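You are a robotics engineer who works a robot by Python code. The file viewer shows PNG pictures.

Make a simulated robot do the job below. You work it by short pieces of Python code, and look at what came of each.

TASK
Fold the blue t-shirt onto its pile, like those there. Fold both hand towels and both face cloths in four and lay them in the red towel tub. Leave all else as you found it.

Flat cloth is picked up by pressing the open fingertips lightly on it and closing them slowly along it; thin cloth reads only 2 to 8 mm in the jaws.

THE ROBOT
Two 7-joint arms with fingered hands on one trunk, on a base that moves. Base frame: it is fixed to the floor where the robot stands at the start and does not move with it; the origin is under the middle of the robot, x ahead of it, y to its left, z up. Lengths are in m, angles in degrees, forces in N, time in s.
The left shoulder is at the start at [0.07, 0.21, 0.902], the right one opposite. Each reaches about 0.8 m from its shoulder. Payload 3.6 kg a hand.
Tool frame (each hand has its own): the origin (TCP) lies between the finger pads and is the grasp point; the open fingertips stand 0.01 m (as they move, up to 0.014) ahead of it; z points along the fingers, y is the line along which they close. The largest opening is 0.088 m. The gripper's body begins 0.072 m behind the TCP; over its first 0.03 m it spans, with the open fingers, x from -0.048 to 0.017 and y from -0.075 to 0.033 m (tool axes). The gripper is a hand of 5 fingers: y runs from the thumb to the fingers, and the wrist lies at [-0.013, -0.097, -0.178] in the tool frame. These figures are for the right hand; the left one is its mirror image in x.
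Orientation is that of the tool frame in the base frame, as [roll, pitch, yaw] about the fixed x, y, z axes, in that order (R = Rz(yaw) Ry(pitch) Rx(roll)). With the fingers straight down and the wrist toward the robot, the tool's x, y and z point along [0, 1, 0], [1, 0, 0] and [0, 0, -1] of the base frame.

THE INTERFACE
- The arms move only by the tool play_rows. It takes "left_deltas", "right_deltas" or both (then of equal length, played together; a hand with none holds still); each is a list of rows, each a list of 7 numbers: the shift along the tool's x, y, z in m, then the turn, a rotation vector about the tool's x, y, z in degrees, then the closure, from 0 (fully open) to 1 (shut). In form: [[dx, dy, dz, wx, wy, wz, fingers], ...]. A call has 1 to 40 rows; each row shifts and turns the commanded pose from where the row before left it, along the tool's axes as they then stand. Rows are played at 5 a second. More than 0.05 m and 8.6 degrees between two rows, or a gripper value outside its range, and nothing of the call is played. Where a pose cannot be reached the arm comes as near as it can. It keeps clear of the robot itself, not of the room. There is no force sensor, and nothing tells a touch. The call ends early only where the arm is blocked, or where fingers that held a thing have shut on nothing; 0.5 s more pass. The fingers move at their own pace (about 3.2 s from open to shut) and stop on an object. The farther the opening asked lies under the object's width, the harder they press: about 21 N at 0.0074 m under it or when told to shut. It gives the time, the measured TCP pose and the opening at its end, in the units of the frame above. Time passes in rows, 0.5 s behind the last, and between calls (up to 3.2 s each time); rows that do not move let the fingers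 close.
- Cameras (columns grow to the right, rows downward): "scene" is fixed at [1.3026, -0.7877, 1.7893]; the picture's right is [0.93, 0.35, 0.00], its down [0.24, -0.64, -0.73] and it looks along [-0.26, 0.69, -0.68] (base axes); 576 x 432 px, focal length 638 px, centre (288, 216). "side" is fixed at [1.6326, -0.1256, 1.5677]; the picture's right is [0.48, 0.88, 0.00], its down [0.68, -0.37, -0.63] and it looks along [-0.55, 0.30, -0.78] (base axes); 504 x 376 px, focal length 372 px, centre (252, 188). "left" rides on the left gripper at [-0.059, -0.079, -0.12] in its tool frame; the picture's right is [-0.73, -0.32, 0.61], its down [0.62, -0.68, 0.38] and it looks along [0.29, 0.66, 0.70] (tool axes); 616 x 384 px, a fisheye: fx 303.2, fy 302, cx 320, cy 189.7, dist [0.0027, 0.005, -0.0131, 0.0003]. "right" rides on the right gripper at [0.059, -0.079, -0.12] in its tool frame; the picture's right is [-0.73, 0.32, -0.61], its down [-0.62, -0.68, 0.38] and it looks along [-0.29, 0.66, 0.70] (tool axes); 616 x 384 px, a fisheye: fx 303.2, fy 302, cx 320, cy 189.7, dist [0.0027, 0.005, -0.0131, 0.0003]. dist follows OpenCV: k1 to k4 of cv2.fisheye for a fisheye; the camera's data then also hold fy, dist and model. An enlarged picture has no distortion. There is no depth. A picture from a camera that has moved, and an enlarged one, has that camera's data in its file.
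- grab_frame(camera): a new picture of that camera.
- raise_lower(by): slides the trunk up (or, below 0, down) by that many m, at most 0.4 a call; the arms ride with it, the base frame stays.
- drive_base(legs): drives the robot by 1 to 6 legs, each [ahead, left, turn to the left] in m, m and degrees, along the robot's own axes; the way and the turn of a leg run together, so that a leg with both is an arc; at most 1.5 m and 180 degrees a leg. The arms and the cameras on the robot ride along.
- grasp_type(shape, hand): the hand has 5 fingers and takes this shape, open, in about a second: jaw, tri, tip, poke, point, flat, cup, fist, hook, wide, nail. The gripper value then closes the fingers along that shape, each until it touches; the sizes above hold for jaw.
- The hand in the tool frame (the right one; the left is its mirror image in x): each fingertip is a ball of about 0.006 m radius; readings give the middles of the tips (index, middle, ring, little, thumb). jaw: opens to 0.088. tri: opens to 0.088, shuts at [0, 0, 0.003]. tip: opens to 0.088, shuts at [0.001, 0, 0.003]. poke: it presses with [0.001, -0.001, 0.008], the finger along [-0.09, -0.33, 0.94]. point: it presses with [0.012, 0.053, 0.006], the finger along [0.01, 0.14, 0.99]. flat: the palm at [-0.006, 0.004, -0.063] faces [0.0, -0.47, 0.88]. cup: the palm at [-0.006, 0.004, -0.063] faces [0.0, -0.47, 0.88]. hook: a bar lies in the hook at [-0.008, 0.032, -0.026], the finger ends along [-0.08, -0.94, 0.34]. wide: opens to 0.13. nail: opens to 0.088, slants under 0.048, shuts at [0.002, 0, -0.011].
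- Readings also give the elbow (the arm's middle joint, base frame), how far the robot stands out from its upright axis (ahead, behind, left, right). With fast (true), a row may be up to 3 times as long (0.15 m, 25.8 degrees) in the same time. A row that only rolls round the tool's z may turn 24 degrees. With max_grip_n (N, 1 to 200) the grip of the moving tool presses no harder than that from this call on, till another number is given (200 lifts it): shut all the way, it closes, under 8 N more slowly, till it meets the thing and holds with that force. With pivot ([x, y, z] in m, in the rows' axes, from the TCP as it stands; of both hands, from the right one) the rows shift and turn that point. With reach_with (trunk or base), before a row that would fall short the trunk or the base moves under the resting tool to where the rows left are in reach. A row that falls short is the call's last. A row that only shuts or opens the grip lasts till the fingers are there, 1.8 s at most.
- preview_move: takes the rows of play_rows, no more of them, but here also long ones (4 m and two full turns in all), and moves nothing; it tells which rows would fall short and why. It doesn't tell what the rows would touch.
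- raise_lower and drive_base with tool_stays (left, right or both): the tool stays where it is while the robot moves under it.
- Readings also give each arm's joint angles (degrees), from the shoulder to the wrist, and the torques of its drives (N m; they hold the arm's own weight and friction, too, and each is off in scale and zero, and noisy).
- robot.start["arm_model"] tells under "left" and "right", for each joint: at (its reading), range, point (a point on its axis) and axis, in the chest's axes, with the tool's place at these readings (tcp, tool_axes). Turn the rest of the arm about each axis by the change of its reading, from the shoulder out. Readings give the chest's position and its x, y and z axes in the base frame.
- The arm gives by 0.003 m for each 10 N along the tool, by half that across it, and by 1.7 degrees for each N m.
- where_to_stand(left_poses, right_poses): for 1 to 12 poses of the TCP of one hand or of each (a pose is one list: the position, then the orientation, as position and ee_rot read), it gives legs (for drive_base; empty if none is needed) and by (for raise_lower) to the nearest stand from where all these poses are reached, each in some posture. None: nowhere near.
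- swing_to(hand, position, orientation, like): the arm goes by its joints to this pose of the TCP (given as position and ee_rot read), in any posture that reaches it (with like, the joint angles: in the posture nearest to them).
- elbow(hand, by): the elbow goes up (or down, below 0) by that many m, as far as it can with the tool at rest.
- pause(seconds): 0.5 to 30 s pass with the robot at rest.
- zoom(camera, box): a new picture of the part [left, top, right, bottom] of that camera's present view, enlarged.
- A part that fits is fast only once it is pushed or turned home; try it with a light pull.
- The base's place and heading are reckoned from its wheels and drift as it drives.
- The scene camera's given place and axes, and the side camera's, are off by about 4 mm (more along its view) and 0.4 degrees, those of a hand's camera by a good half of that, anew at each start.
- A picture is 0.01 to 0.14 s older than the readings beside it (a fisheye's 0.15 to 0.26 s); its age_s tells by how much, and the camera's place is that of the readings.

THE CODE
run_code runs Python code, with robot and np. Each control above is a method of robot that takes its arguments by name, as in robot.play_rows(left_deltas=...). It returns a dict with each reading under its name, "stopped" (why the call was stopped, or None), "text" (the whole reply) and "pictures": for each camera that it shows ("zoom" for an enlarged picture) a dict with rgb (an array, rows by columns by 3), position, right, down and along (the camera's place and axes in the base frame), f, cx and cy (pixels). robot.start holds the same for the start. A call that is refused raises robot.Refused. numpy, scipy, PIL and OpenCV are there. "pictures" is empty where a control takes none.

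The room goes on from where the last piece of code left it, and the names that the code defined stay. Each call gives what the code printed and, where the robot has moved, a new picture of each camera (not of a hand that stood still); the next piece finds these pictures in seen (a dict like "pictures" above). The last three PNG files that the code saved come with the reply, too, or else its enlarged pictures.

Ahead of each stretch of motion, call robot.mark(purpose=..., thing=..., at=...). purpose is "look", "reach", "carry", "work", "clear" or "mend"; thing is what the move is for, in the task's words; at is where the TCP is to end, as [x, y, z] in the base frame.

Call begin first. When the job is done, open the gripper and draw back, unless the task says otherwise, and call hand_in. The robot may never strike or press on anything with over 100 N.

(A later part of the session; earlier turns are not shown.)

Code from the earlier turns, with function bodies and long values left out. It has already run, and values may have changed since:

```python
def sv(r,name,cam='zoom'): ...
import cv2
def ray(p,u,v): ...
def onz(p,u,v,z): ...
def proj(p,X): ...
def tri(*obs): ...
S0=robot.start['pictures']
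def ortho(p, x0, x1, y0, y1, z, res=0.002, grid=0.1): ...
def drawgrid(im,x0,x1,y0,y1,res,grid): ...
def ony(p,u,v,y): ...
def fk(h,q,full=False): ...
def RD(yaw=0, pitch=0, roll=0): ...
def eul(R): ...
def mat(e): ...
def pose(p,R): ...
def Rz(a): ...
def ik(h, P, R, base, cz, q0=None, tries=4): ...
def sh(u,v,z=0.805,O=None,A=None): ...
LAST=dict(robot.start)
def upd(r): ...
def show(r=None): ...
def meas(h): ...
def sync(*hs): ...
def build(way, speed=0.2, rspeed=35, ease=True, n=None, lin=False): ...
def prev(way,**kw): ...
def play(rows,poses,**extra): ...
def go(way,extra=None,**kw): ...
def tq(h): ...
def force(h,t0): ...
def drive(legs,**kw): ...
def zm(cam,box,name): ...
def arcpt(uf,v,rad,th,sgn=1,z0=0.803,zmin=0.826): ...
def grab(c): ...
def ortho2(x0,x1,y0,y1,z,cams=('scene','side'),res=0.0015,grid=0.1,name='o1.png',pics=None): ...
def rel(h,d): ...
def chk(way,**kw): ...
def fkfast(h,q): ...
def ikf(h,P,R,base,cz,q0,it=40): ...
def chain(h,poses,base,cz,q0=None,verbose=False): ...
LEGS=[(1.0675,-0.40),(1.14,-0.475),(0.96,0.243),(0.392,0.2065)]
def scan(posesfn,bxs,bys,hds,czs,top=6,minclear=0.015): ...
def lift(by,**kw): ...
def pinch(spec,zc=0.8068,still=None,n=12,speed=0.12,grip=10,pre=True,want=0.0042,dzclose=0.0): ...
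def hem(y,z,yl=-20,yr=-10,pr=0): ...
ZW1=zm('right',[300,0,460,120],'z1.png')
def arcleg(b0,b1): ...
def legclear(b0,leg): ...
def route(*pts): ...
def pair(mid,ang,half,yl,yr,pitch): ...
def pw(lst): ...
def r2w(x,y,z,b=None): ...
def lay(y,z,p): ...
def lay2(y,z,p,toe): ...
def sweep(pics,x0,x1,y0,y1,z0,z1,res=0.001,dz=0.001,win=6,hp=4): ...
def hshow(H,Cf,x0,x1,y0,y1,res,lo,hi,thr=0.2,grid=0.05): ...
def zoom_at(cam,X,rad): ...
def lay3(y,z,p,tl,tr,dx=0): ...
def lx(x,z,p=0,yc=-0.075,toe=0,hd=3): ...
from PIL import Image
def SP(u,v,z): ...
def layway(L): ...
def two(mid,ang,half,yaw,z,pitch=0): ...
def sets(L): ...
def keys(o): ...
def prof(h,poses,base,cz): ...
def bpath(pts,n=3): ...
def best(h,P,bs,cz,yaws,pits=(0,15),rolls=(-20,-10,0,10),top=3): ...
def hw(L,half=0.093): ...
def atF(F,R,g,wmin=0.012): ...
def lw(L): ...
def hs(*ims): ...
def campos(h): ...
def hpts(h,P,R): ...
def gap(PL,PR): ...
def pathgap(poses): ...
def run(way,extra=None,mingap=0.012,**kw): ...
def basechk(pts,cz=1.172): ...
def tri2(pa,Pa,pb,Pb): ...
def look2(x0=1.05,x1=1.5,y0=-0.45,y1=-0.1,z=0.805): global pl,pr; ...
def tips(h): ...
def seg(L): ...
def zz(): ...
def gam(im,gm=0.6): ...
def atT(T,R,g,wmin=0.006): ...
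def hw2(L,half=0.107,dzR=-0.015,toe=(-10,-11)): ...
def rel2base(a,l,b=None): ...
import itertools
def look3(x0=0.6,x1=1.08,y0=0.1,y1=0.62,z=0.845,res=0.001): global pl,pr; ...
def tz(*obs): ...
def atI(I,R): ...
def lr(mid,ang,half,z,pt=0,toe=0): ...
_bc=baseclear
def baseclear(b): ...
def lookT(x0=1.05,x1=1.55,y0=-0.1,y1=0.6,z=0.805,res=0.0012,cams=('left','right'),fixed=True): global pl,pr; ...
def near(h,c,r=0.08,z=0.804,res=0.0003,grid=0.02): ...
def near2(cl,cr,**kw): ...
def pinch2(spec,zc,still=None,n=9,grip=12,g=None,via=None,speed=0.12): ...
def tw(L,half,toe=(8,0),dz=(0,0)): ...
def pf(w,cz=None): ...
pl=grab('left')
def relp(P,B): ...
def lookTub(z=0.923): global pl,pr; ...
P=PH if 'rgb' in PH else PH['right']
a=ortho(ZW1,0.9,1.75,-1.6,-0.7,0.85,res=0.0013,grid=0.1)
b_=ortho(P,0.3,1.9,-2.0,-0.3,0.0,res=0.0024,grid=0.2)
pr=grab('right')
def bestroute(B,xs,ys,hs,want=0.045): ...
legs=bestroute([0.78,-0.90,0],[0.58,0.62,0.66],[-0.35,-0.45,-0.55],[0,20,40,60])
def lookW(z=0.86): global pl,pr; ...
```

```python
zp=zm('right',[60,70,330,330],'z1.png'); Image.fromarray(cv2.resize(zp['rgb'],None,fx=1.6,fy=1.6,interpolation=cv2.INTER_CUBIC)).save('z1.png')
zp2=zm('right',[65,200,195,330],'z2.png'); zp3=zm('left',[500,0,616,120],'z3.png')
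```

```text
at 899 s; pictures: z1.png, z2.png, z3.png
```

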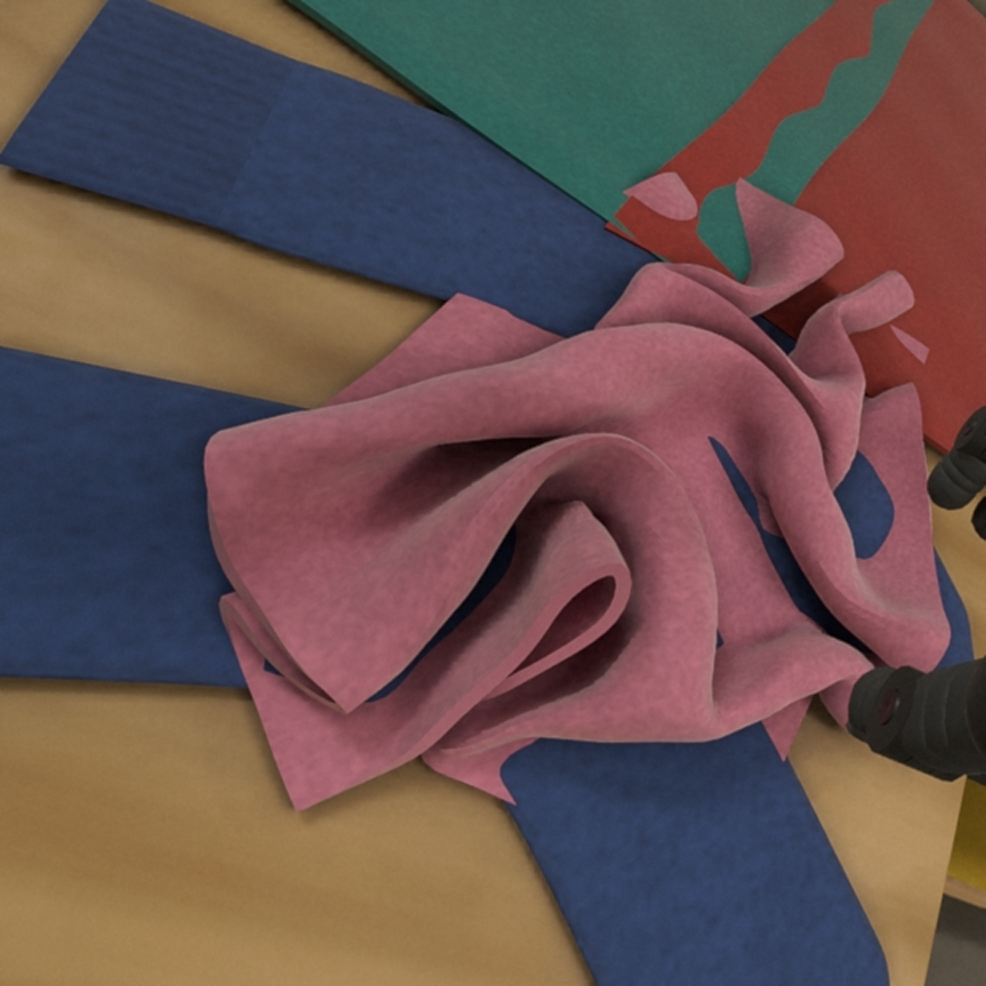

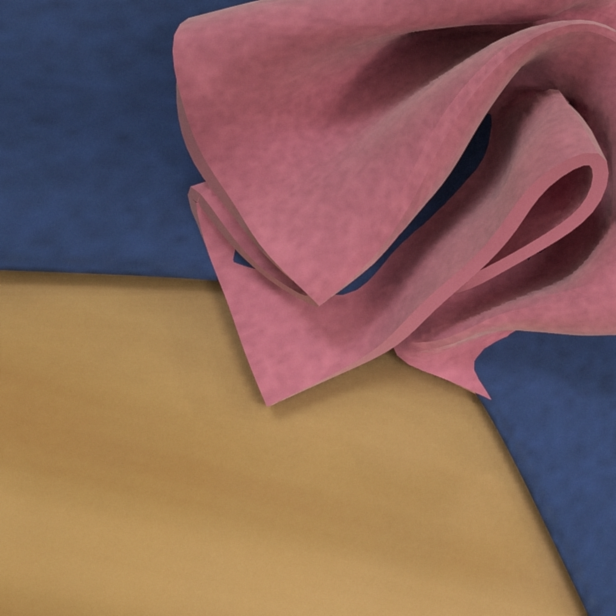

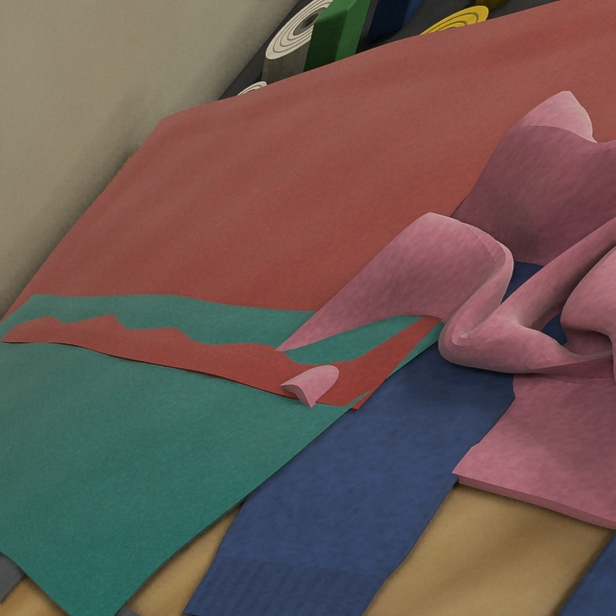

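```python
print(np.round(onz(zp2,270,404,0.846),4),np.round(onz(zp2,320,303,0.866),4),np.round(onz(zp2,400,348,0.85),4),np.round(onz(zp2,215,280,0.847),4))
robot.mark(purpose='reach',thing='pink hand towel',at=[1.15,-1.166,0.853])
R=RD(-3,-10); g=0.6
F=np.array([1.170,-1.166,0])
w={'right':[(atF(F+[0,-0.01,0.92],R,g),R,g),(atF(F+[-0.002,0,0.866],R,g),R,g)]}
pf(w); print(chk({'right':w['right']+[(atF(F+[-0.04,0,0.846],R,g),R,g)]})[0])
```

```text
[ 1.1569 -1.1611  0.846 ] [ 1.1792 -1.1578  0.866 ] [ 1.177  -1.1801  0.85  ] [ 1.1788 -1.1337  0.847 ]
{'right': [7, 9]}
True
at 899 s; pictures: scene, side
```

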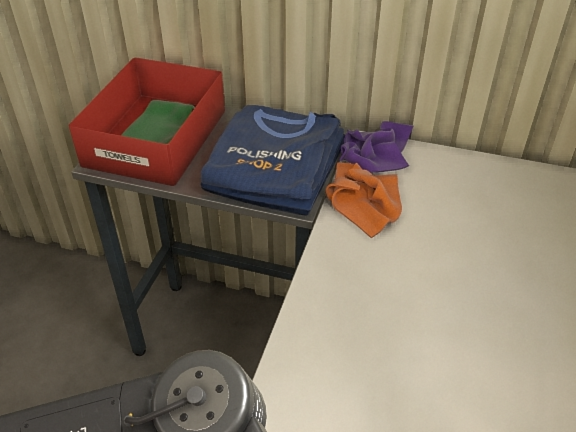

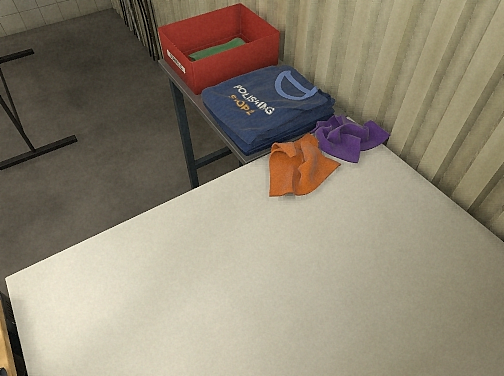

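```python
b=LAST['robot x, y, heading']
for x in (1.135,1.15):
  print(x,[prof('right',[((x,-1.166,0.848),RD(yw,pt))],b,1.171)[0] for yw,pt in [(-3,1),(-3,-3),(-15,1),(10,1),(20,1)]])
for cz in (1.12,1.22,1.27): print(cz,prof('right',[((1.135,-1.166,0.848),RD(-3,1))],b,cz))
R1=RD(-3,1)
print(chk({'right':w['right']+[(atF(F+[-0.035,0,0.846],R,g),R,g),(atF(F+[0.002,0,0.846],R1,0.42),R1,0.42)]})[0])
```

```text
1.135 [3, 6, 3, 7, 9]
1.15 [5, 9, 5, 9, 12]
1.12 [-2]
1.22 [-16]
1.27 [-36]
True
at 899 s; pictures: scene, side
```

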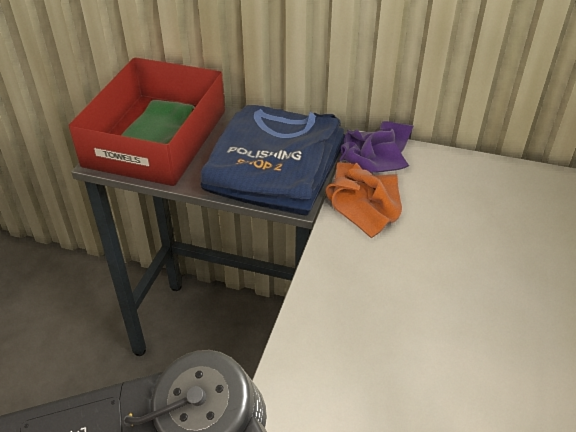

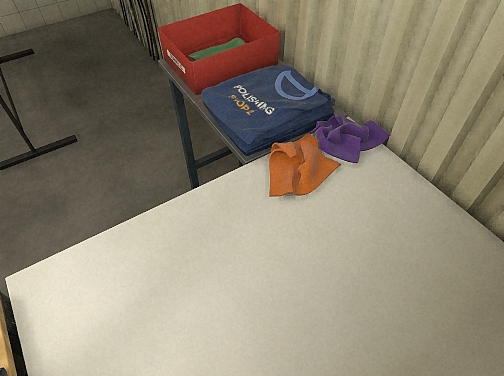

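```python
R=RD(4,-10); g=0.6
w={'right':[(atF(F+[0,-0.01,0.92],R,g),R,g),(atF(F+[-0.002,0,0.864],R,g),R,g)]}
run(w,speed=0.16)
T0={h:tq(h) for h in ('left','right')}
zc=0.853
go({'right':[(atF(F+[-0.001,0,zc],R,g),R,g)]},n=2,ease=False)
print(force('right',T0['right']),tips('right')[:2])
zr=zm('right',[200,120,400,320],'z1.png')
```

```text
t 901.4 err mm {'right': [-0.3, 0.4, 0.0]} w 0.0386 0.0363
t 902.5 err mm {'right': [0.5, 0.6, 0.4]} w 0.0386 0.0363
[-0.1 -0.4  1.3] [[ 1.169  -1.1607  0.8539]
 [ 1.1707 -1.1741  0.8531]]
at 902 s; pictures: scene, right, side, z1.png
```

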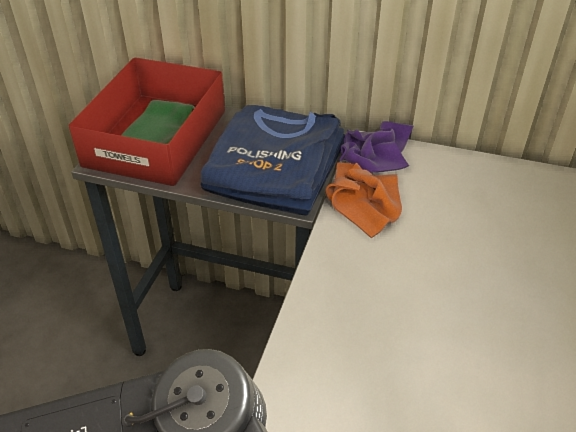

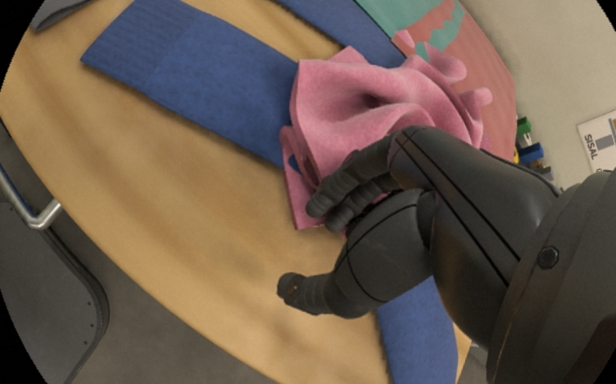

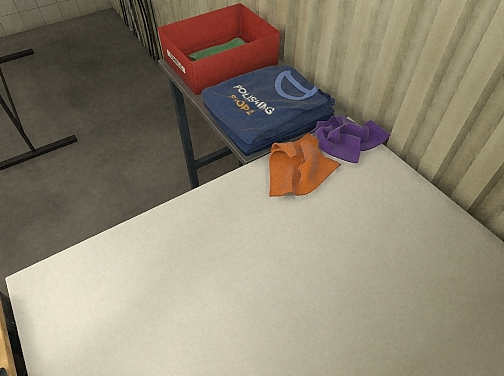

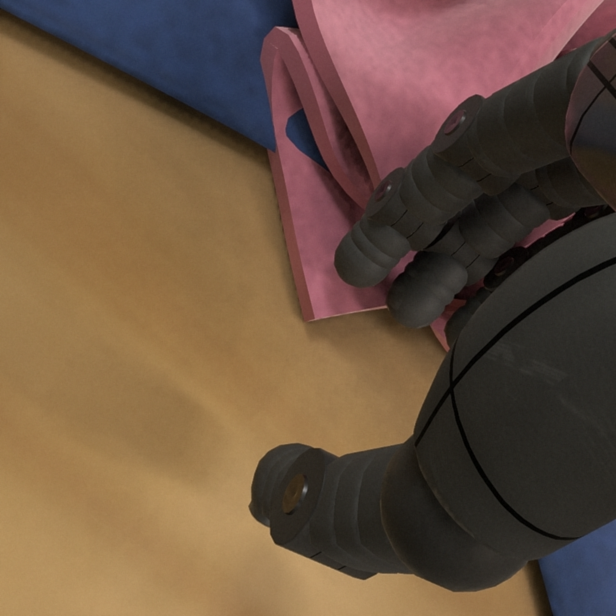

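```python
X,e_=tri((zp2,270,404),(zr,312,320)); print(X,e_)
zc=X[2]+0.006-0.0045
print(zc)
zc=max(zc,0.838)
go({'right':[(atF(F+[-0.001,0,zc],R,g),R,g)]},n=2,ease=False)
print(force('right',T0['right']),tips('right')[:2])
```

```text
[ 1.1568 -1.1612  0.8428] [0.0003, 0.0003]
0.844323854048488
t 903.4 err mm {'right': [1.9, 1.2, 3.7]} w 0.0386 0.0363
[ 0.8 -1.6 10.4] [[ 1.1695 -1.1599  0.8485]
 [ 1.172  -1.1734  0.848 ]]
at 903 s; pictures: scene, right, side
```

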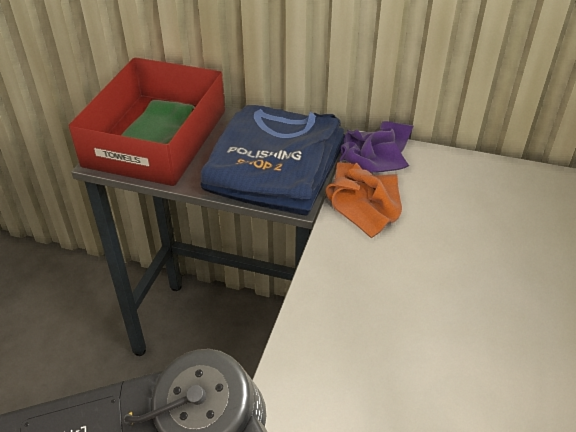

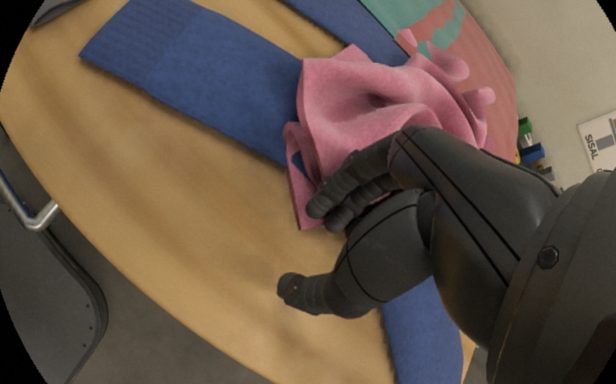

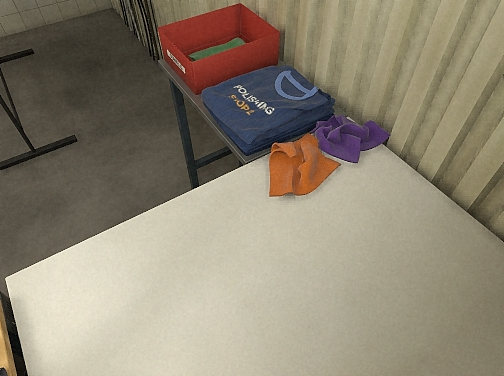

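```python
robot.mark(purpose='reach',thing='pink hand towel',at=[1.14,-1.166,0.85])
run({'right':[(atF(F+[-0.038,-0.001,0.845],R,g),R,g)]},n=5)
g2=0.44; R1=RD(4,0)
run({'right':[(atF(F+[-0.032,-0.001,0.862],R,g),R,g),(atF(F+[-0.005,0.002,0.864],R1,g2),R1,g2)]},n=5)
zr=zm('right',[200,120,400,384],'z1.png')
Image.fromarray(near('right',(1.15,-1.16),r=0.08,z=0.843)).save('o2.png')
```

```text
t 904.9 err mm {'right': [2.1, 1.9, 3.2]} w 0.0386 0.0367
t 906.2 err mm {'right': [0.6, 1.4, 0.4]} w 0.0386 0.048
at 906 s; pictures: scene, right, side, z1.png, o2.png
```

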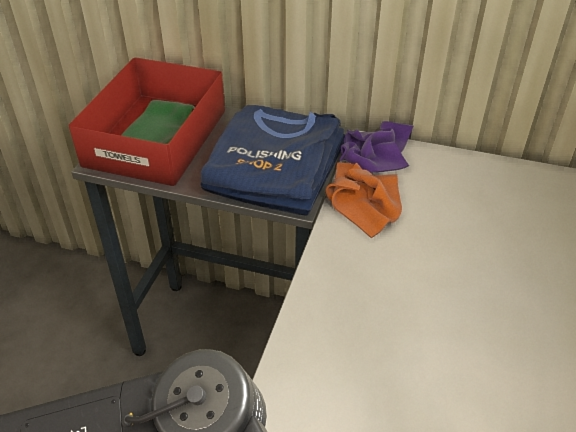

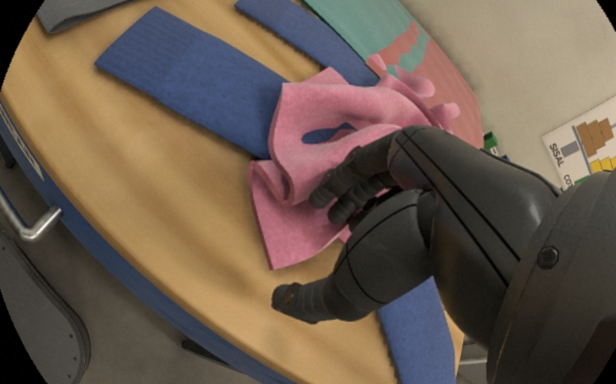

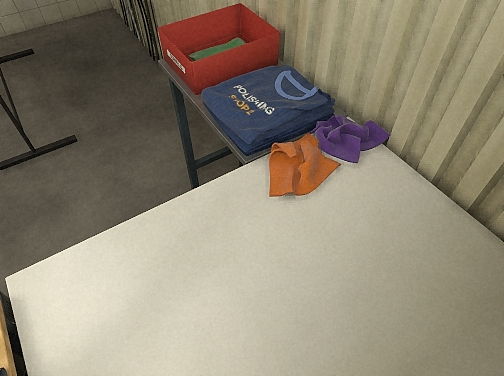

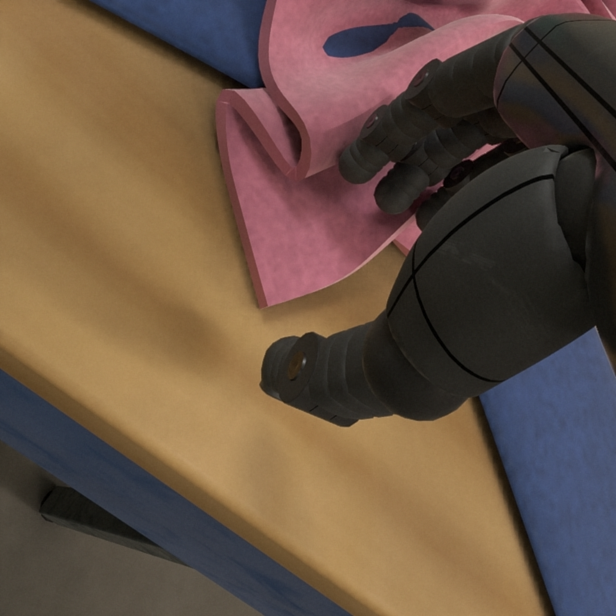

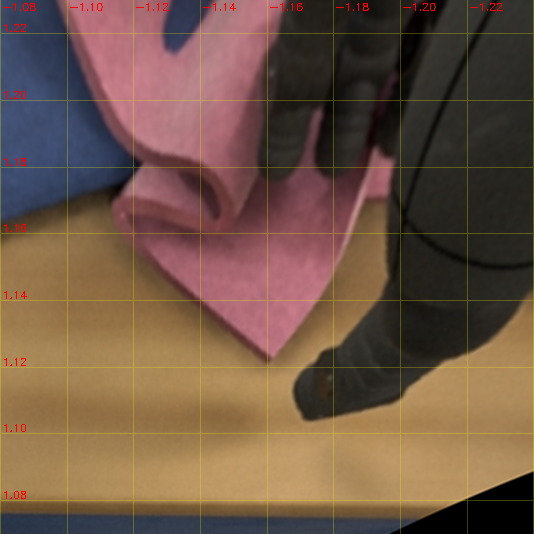

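```python
R1=RD(0,1.5); g2=0.44
c=atF([1.173,-1.166,0.8435],R1,g2)
pinch2({'right':(c[:2],R1)},c[2],still={'right':1},n=10,grip=14,g=g2)
zr=zm('right',[200,120,400,320],'z1.png')
```

```text
t 907.3 err mm {'right': [0.3, 1.3, 0.6]} w 0.0386 0.048
t 908.4 err mm {'right': [1.5, 1.4, 5.5]} w 0.0386 0.0491
press {'right': array([ 0.8, -1.1, 12.8])}
t 911.1 err mm {'right': [0.5, 1.8, 4.8]} w 0.0386 0.0121
closed {'right': array([-3.3, -1.4, 11.8])}
right [1.1624, -1.1642, 0.8505] [[0.0048, 0.01, 0.002], [-0.0095, 0.0093, 0.0015], [-0.0228, 0.0068, -0.0002], [-0.0357, 0.0086, -0.0099], [0.0022, -0.0027, -0.001]]
at 911 s; pictures: scene, right, side, z1.png
```

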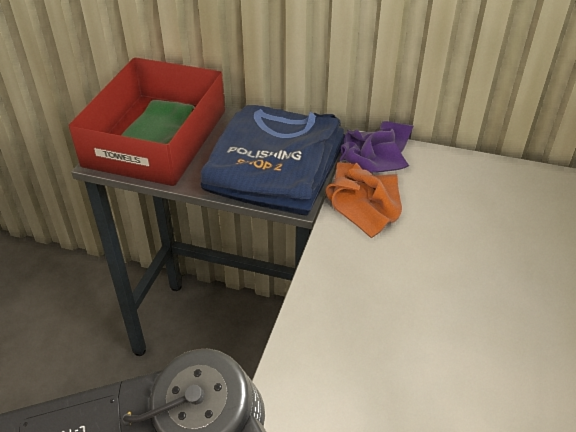

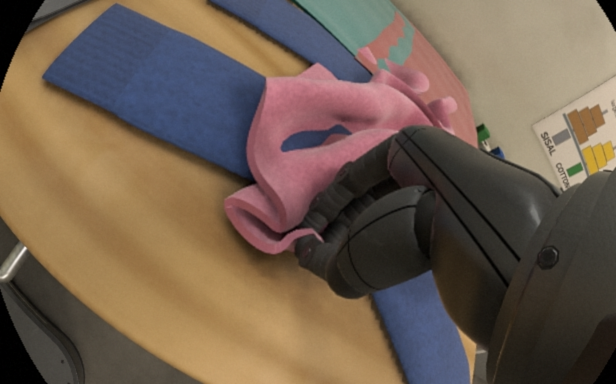

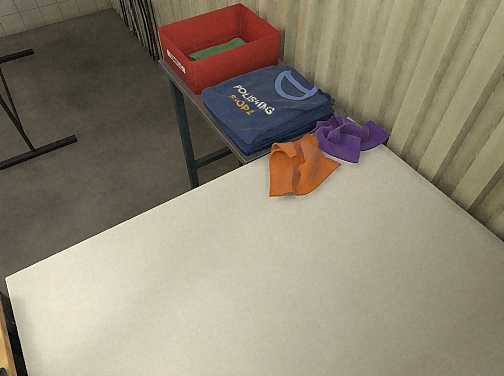

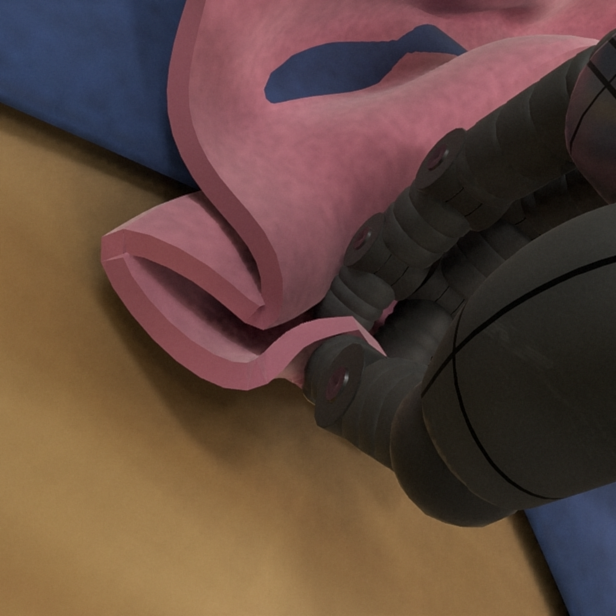

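```python
robot.mark(purpose='carry',thing='pink hand towel',at=[1.30,-1.16,1.40])
w={'right':[((1.168,-1.165,0.89),RD(0,0),None),((1.22,-1.17,1.0),RD(0,0),None)]}
w2={'right':[((1.28,-1.17,1.2),RD(0,20),None),((1.31,-1.15,1.40),RD(0,42),None)]}
pf(w); pf(w2)
run(w,speed=0.14)
zr=zm('right',[200,120,400,320],'z1.png'); print(LAST['right_fingertips'])
```

```text
{'right': [7, 14]}
{'right': [17, 19]}
t 913.9 err mm {'right': [0.6, 1.1, -1.0]} w 0.0386 0.0066
[[0.005, 0.0082, 0.0029], [-0.0093, 0.0076, 0.003], [-0.0232, 0.0042, 0.0003], [-0.0361, 0.0056, -0.0105], [0.0021, -0.0031, -0.0003]]
at 914 s; pictures: scene, right, side, z1.png
```

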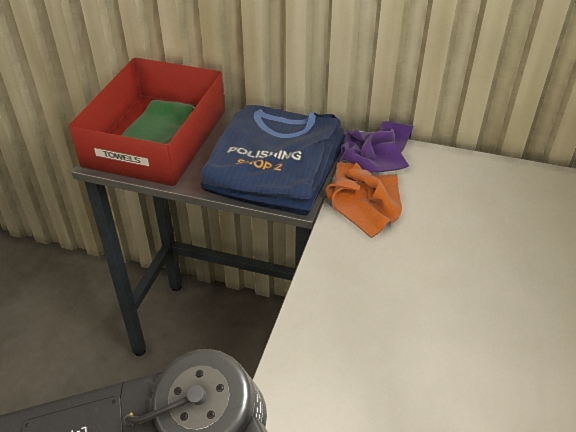

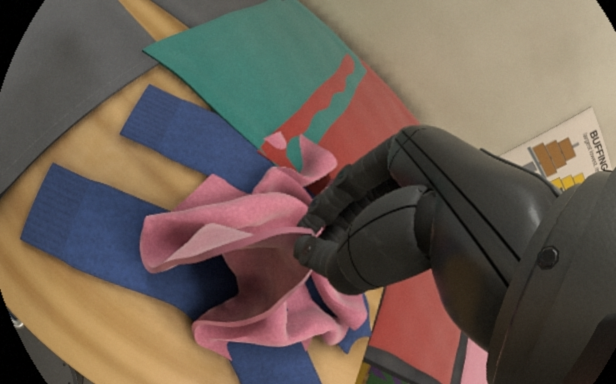

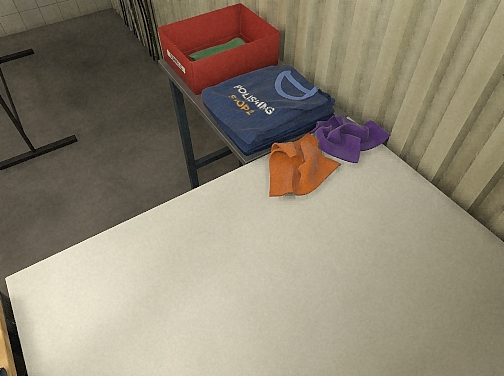

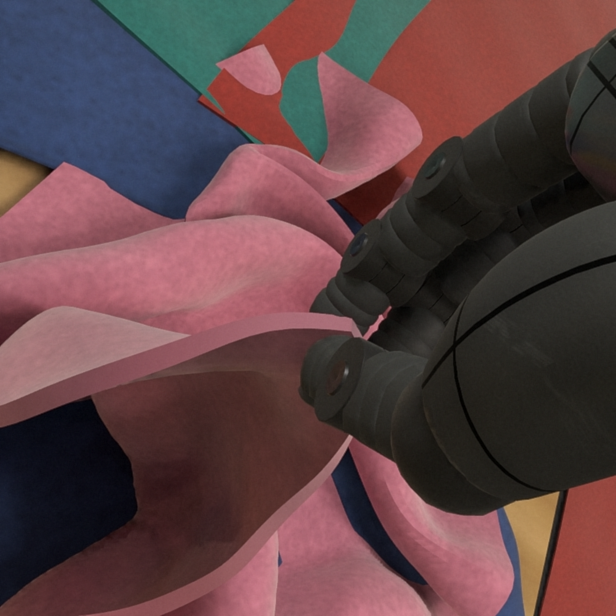

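```python
w2={'right':[((1.29,-1.17,1.2),RD(0,20),None),((1.31,-1.14,1.41),RD(0,42),None)],
    'left':[((1.29,-0.78,1.02),RD(-10,0),None),((1.25,-0.76,1.04),RD(-15,5),None)]}
pf(w2)
run(w2,speed=0.2)
zr=zm('right',[200,120,400,320],'z1.png'); print(LAST['right_fingertips'])
zl=zm('left',[380,0,616,300],'z2.png')
```

```text
{'right': [18, 19], 'left': [22, 15]}
t 917.0 err mm {'right': [0.6, 2.2, -0.4], 'left': [0.2, 1.0, -0.2]} w 0.0386 0.0066
[[0.005, 0.0082, 0.0029], [-0.0093, 0.0076, 0.003], [-0.0232, 0.0042, 0.0003], [-0.0361, 0.0056, -0.0105], [0.0021, -0.0031, -0.0003]]
at 918 s; pictures: scene, right, left, side, z1.png, z2.png
```

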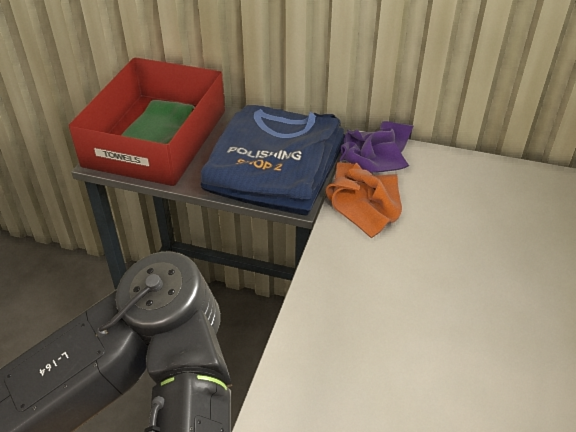

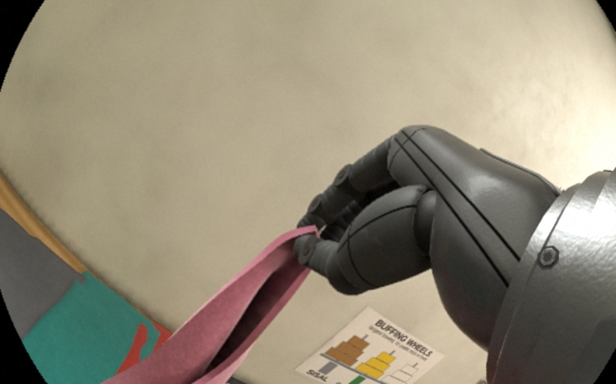

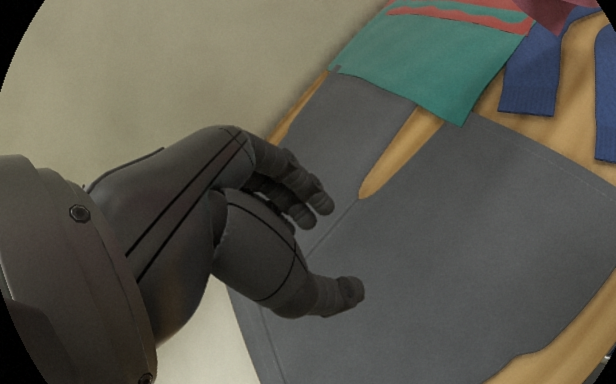

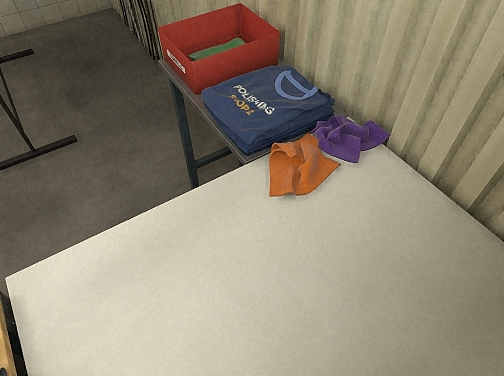

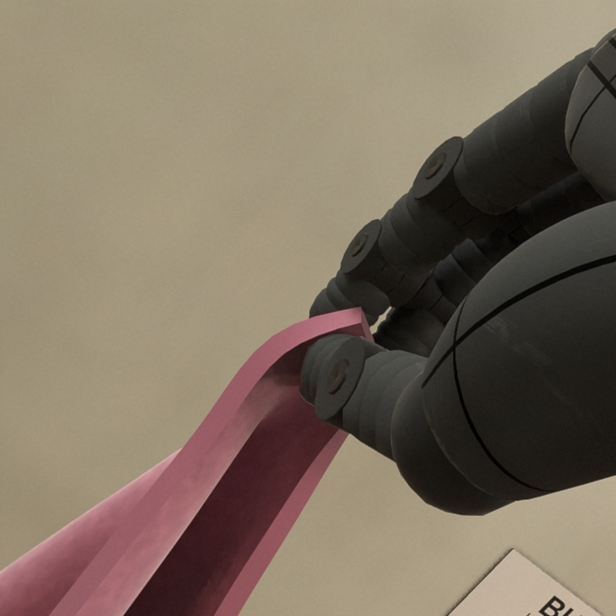

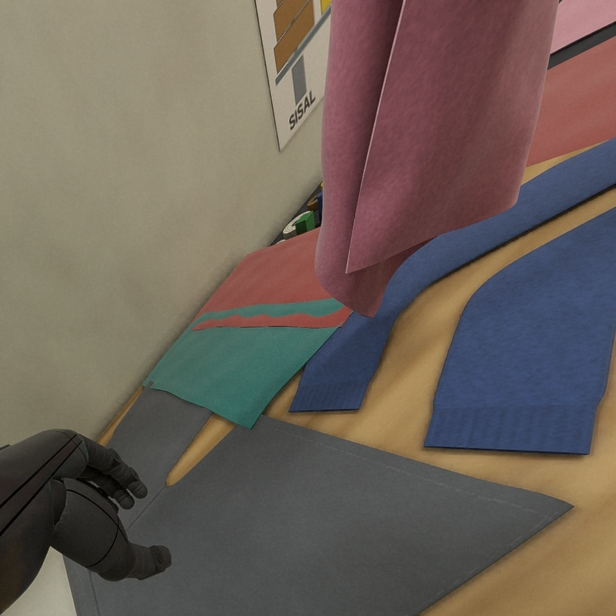

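```python
robot.mark(purpose='carry',thing='pink hand towel',at=[1.29,-0.30,1.41])
drive(route([0.70,-0.135,5]))
show()
pl=grab('left')
Image.fromarray(np.hstack([ortho(pl,0.9,1.9,-0.55,0.65,0.80,res=0.002,grid=0.1),ortho(grab('side'),0.9,1.9,-0.55,0.65,0.80,res=0.002,grid=0.1)])).save('o2.png')
```

```text
leg [-0.042  0.77   7.2  ] clear 0.035
drive -> [0.6984, -0.1393, 5.6] t 922.7 stopped None w 0.0386 0.0062
left [1.1609, 0.0679, 1.0396] [174.9, 0.2, 82.9] w 0.0386 q [118.1, 58.5, -113.5, 130.4, 62.3, -60.9, 68.9] elb [0.89, 0.338, 1.246]
right [1.2716, -0.2999, 1.409] [138.1, 0.2, 97.9] w 0.0062 q [133.8, 52.1, -86.5, 101.1, -115.3, 68.9, -128.2] elb [0.9589, -0.552, 1.318]
base [0.6984, -0.1393, 5.6] chest [0.7004, -0.1394, 1.1701] t 922.7 stopped None
at 923 s; pictures: scene, right, left, side, o2.png
```

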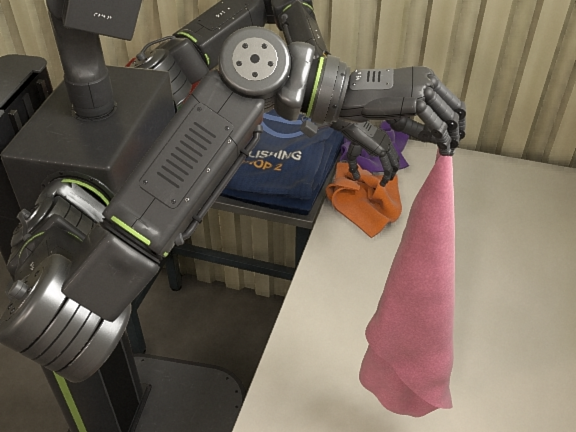

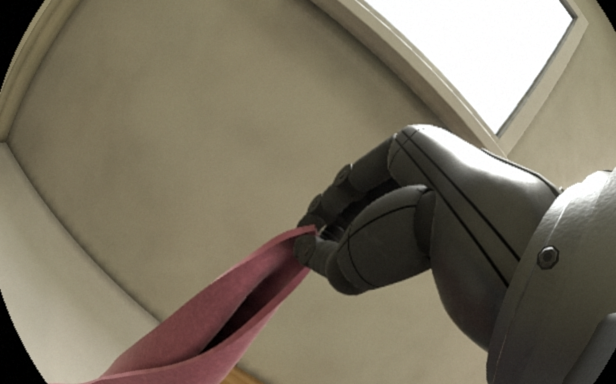

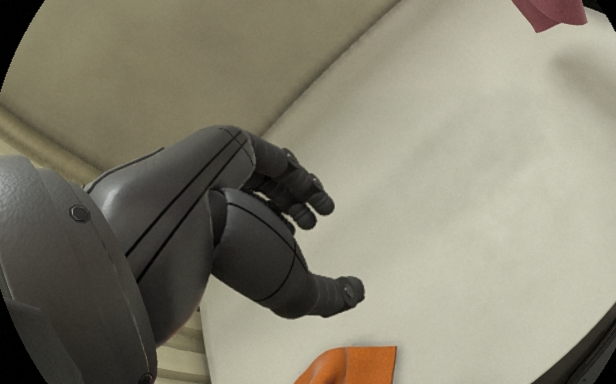

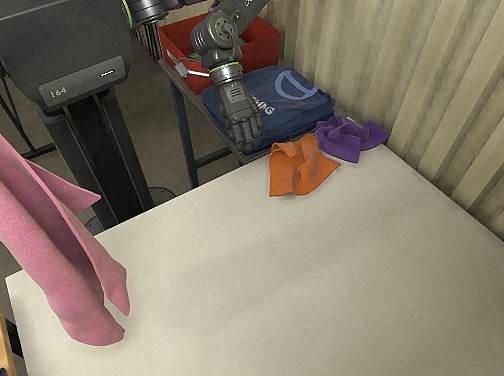

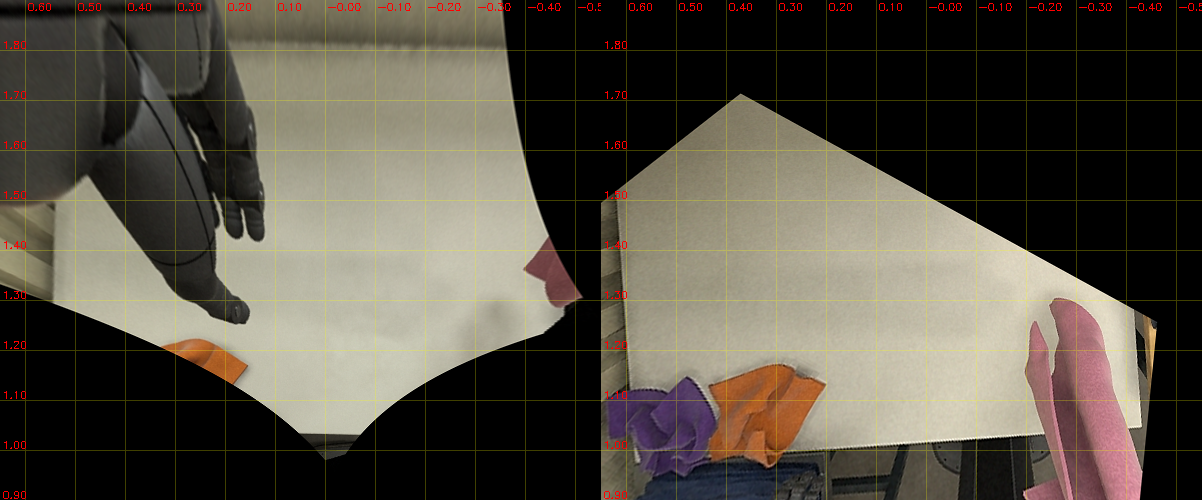

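```python
zl=zm('left',[400,0,616,120],'z1.png'); zs=zm('side',[0,120,190,376],'z2.png'); zc=zm('scene',[330,250,490,430],'z3.png')
```

```text
at 928 s; pictures: z1.png, z2.png, z3.png
```

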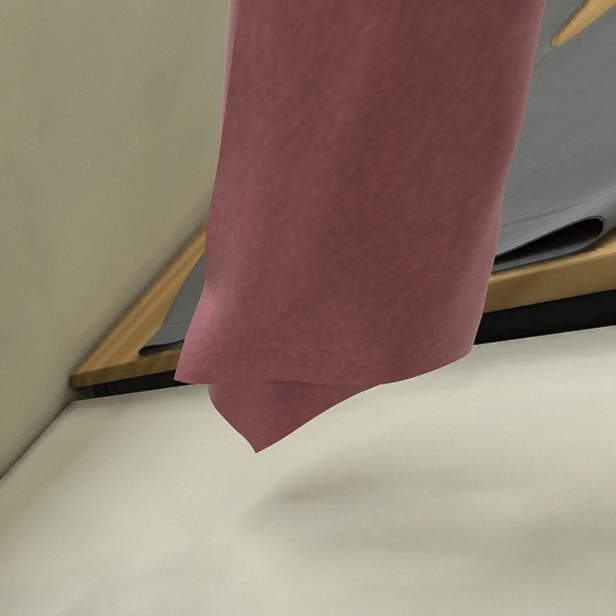

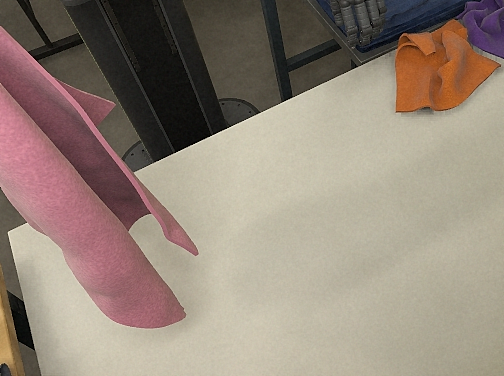

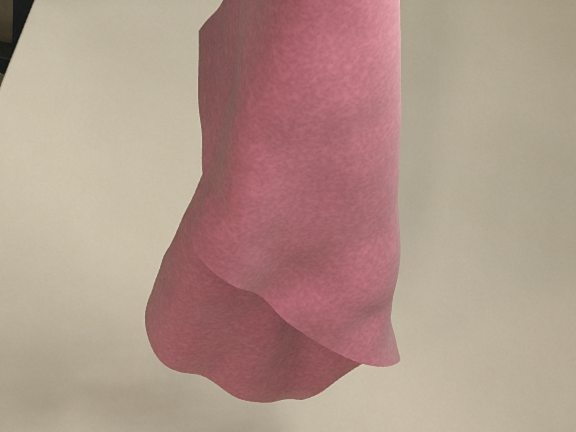

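```python
REG={'pr':np.array([1.168,0.155]),'pt':np.array([1.128,0.205]),'th':4.7}
def r2t(p):
    p=np.array(p,float); q=p.copy(); q[:2]=Rz(REG['th'])[:2,:2]@(p[:2]-REG['pr'])+REG['pt']; return q
def t2r(p):
    p=np.array(p,float); q=p.copy(); q[:2]=Rz(-REG['th'])[:2,:2]@(p[:2]-REG['pt'])+REG['pr']; return q
def camr(p):
    q=dict(p); q['position']=t2r(p['position'])
    for k in ('right','down','along'): q[k]=Rz(-REG['th'])@np.array(p[k])
    return q
def baseclear(b):
    t=r2t([b[0],b[1],0]); return _bc(np.array([t[0],t[1],b[2]+REG['th']]))
sc=camr(grab('scene')); sd=camr(grab('side'))
print('right pinch in scene',proj(sc,meas('right')[0][None]),'left tips side',proj(sd,tips('left')).round(0).tolist())
print('Q',tz((zl,175,380),(camr(zs),197,255)))
print('D',tz((zl,257,452),(camr(zs),184,318),(camr(zc),398,362)))
print('fold bottom',tz((zl,472,350),(camr(zs),135,222),(camr(zc),150,335)))
print('edge pt',tz((zl,204,288),(camr(zs),165,213)))
```

```text
right pinch in scene [[449.1797 139.3907]] left tips side [[241.0, 148.0], [247.0, 146.0], [254.0, 143.0], [259.0, 137.0], [232.0, 133.0]]
Q (array([ 1.3234, -0.2391,  0.9766]), [0.0002, 0.0002])
D (array([ 1.3361, -0.2793,  0.8828]), [0.0368, 0.0086, 0.0375])
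fold bottom (array([ 1.2051, -0.2966,  0.9208]), [0.0045, 0.0055, 0.0032])
edge pt (array([ 1.293 , -0.2431,  1.0296]), [0.0064, 0.0064])
at 931 s; pictures: none, as the robot has not moved
```

```python
b=LAST['robot x, y, heading']
for th in (40,55,70):
  for P in ((1.27,-0.22,1.41),(1.24,-0.16,1.41)):
    d=Rz(th)[:2,:2]@np.array([0.051,0.061]); Q=np.r_[np.array(P[:2])+d,0.977]; hd=23+th
    out=[]
    for roll in (-45,-65,-85):
        R=RD(hd-90,0,roll); out.append(prof('left',[(Q+[0,0,0.025]+R[:,2]*s,R) for s in (-0.08,0.022)],b,1.171))
    print(th,P,[prof('right',[(P,RD(8+th,pt))],b,1.171)[0] for pt in (25,42,55)],out)
```

```text
40 (1.27, -0.22, 1.41) [-18, 0, 5] [[32, 44], [23, 37], [13, 29]]
40 (1.24, -0.16, 1.41) [3, 13, 29] [[31, 44], [22, 36], [12, 28]]
55 (1.27, -0.22, 1.41) [-66, -51, -49] [[48, 48], [44, 51], [36, 48]]
55 (1.24, -0.16, 1.41) [-35, -22, -18] [[41, 38], [38, 42], [33, 47]]
70 (1.27, -0.22, 1.41) [-164, -101, -91] [[31, 37], [31, 37], [38, 36]]
70 (1.24, -0.16, 1.41) [-93, -68, -66] [[23, 26], [26, 28], [33, 33]]
at 931 s; pictures: none, as the robot has not moved
```

```python
robot.mark(purpose='reach',thing='pink hand towel',at=[1.235,-0.10,0.99])
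P=np.array([1.24,-0.16,1.41]); th=39
Q=np.r_[P[:2]+Rz(th)[:2,:2]@np.array([0.051,0.061]),0.977]
RLg=RD(23+th-90,0,-60)
pre=Q+[0,0,0.025]-0.12*RLg[:,2]; print(Q,pre)
w={'right':[(P,RD(8+th,50),None)],'left':[(pre,RLg,0.3)]}
pf(w)
run(w,speed=0.12,rspeed=25)
robot.pause(seconds=0.5)
pl=grab('left'); zl=zm('left',[150,20,500,384],'z1.png'); zs=zm('side',[40,120,260,376],'z2.png')
```

```text
[ 1.2412 -0.0805  0.977 ] [1.29   0.0113 1.062 ]
{'right': [23], 'left': [16]}
t 934.8 err mm {'right': [0.2, -0.4, -0.1], 'left': [0.3, -0.1, 0.4]} w 0.0597 0.0062
at 936 s; pictures: scene, right, left, side, z1.png, z2.png
```

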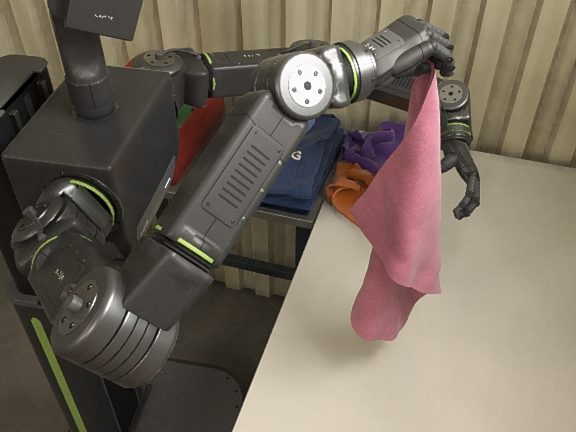

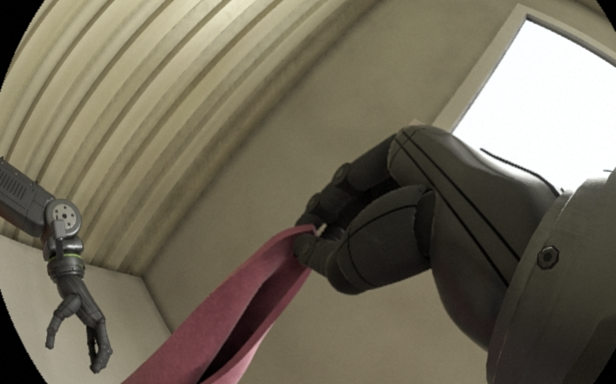

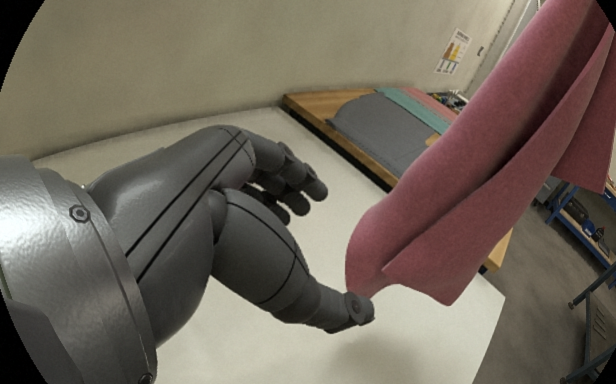

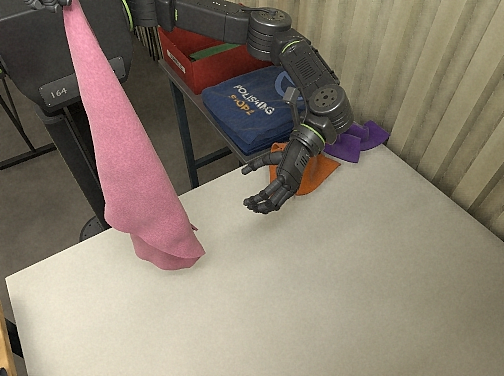

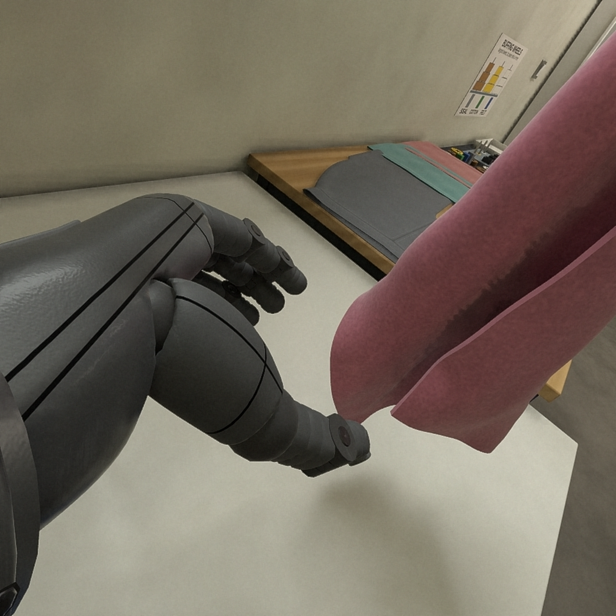

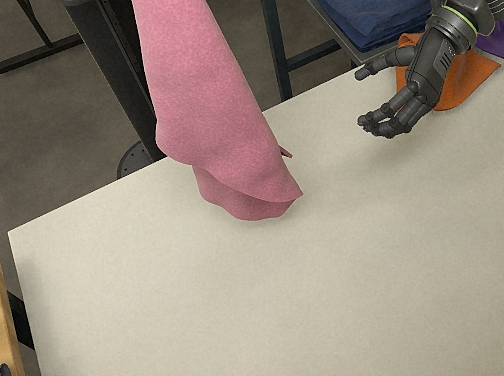

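```python
zl=zm('left',[320,170,500,350],'z1.png'); zs=zm('side',[140,190,250,290],'z2.png')
print('left tips side',proj(camr(zs),tips('left')).round(0).tolist())
```

```text
left tips side [[451.0, 35.0], [465.0, 53.0], [487.0, 64.0], [521.0, 71.0], [444.0, -79.0]]
at 940 s; pictures: z1.png, z2.png
```

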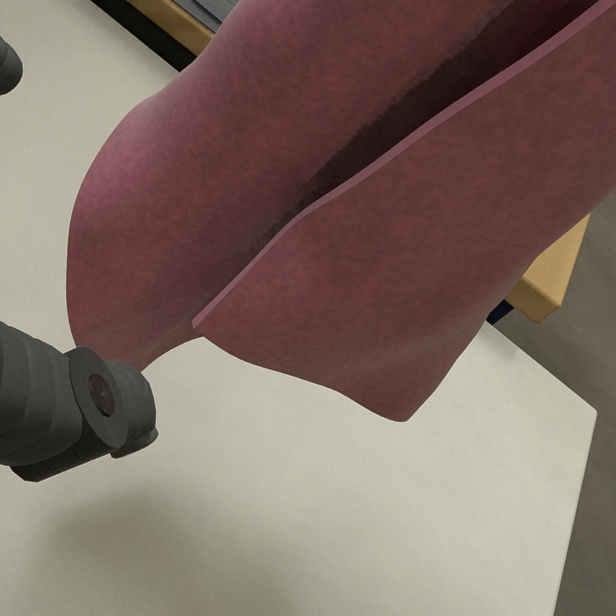

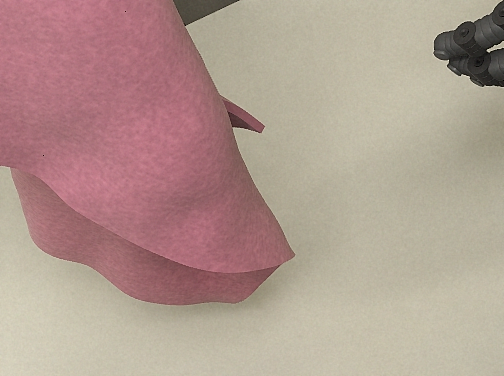

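```python
Q,e_=tri((zl,195,326),(camr(zs),264+6,130-11)); print('Q',Q,e_)
print('tube tip',tz((zl,100,165),(camr(zs),295+6,256-11)))
# edge points: rays cut with the vertical-ish line from Q up to the right pinch
Pp=meas('right')[0]
for uv in [(300,215),(450,107),(600,3)]:
    o,d=ray(zl,*uv); u=(Pp-Q)/np.linalg.norm(Pp-Q)
    t=np.linalg.lstsq(np.stack([d,-u],1),Q-o,rcond=None)[0]; print(np.round(o+t[0]*d,3),np.round(Q+t[1]*u,3))
for uv in [(260,367),(335,390),(405,421)]:
    print([np.round(onz(zl,*uv,z),3) for z in (0.965,0.95,0.93)])
print(zl['position'])
```

```text
Q [ 1.2565 -0.0806  0.9797] [0.0018, 0.0018]
tube tip (array([ 1.3218, -0.1051,  0.9786]), [0.0075, 0.0075])
[ 1.253 -0.09   1.033] [ 1.255 -0.09   1.033]
[ 1.244 -0.099  1.081] [ 1.253 -0.1    1.082]
[ 1.235 -0.105  1.119] [ 1.251 -0.107  1.12 ]
[array([ 1.231, -0.104,  0.965]), array([ 1.23 , -0.119,  0.95 ]), array([ 1.227, -0.14 ,  0.93 ])]
[array([ 1.208, -0.12 ,  0.965]), array([ 1.205, -0.137,  0.95 ]), array([ 1.2  , -0.159,  0.93 ])]
[array([ 1.185, -0.132,  0.965]), array([ 1.18, -0.15,  0.95]), array([ 1.173, -0.173,  0.93 ])]
[1.2557 0.1154 1.1748]
at 940 s; pictures: none, as the robot has not moved
```

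```python
RLg=RD(-40,0,-62); G=np.array([1.240,-0.1015,1.003])
w={'left':[(G-0.055*RLg[:,2],RLg,0.55)]}
pf({'left':w['left']+[(G,RLg,0.55)]})
run(w,speed=0.12)
zl2=zm('left',[240,130,440,330],'z1.png')
for nm,X in (('Q',Q),('G',G)): print(nm,proj(zl2,X[None]))
print(RLg[:,2])
```

```text
{'left': [11, 20]}
t 942.2 err mm {'left': [0.7, -0.8, -0.4]} w 0.0398 0.0062
Q [[272.5497 468.1949]]
G [[408.3285 398.1456]]
[-0.5675 -0.6764 -0.4695]
at 942 s; pictures: scene, left, side, z1.png
```

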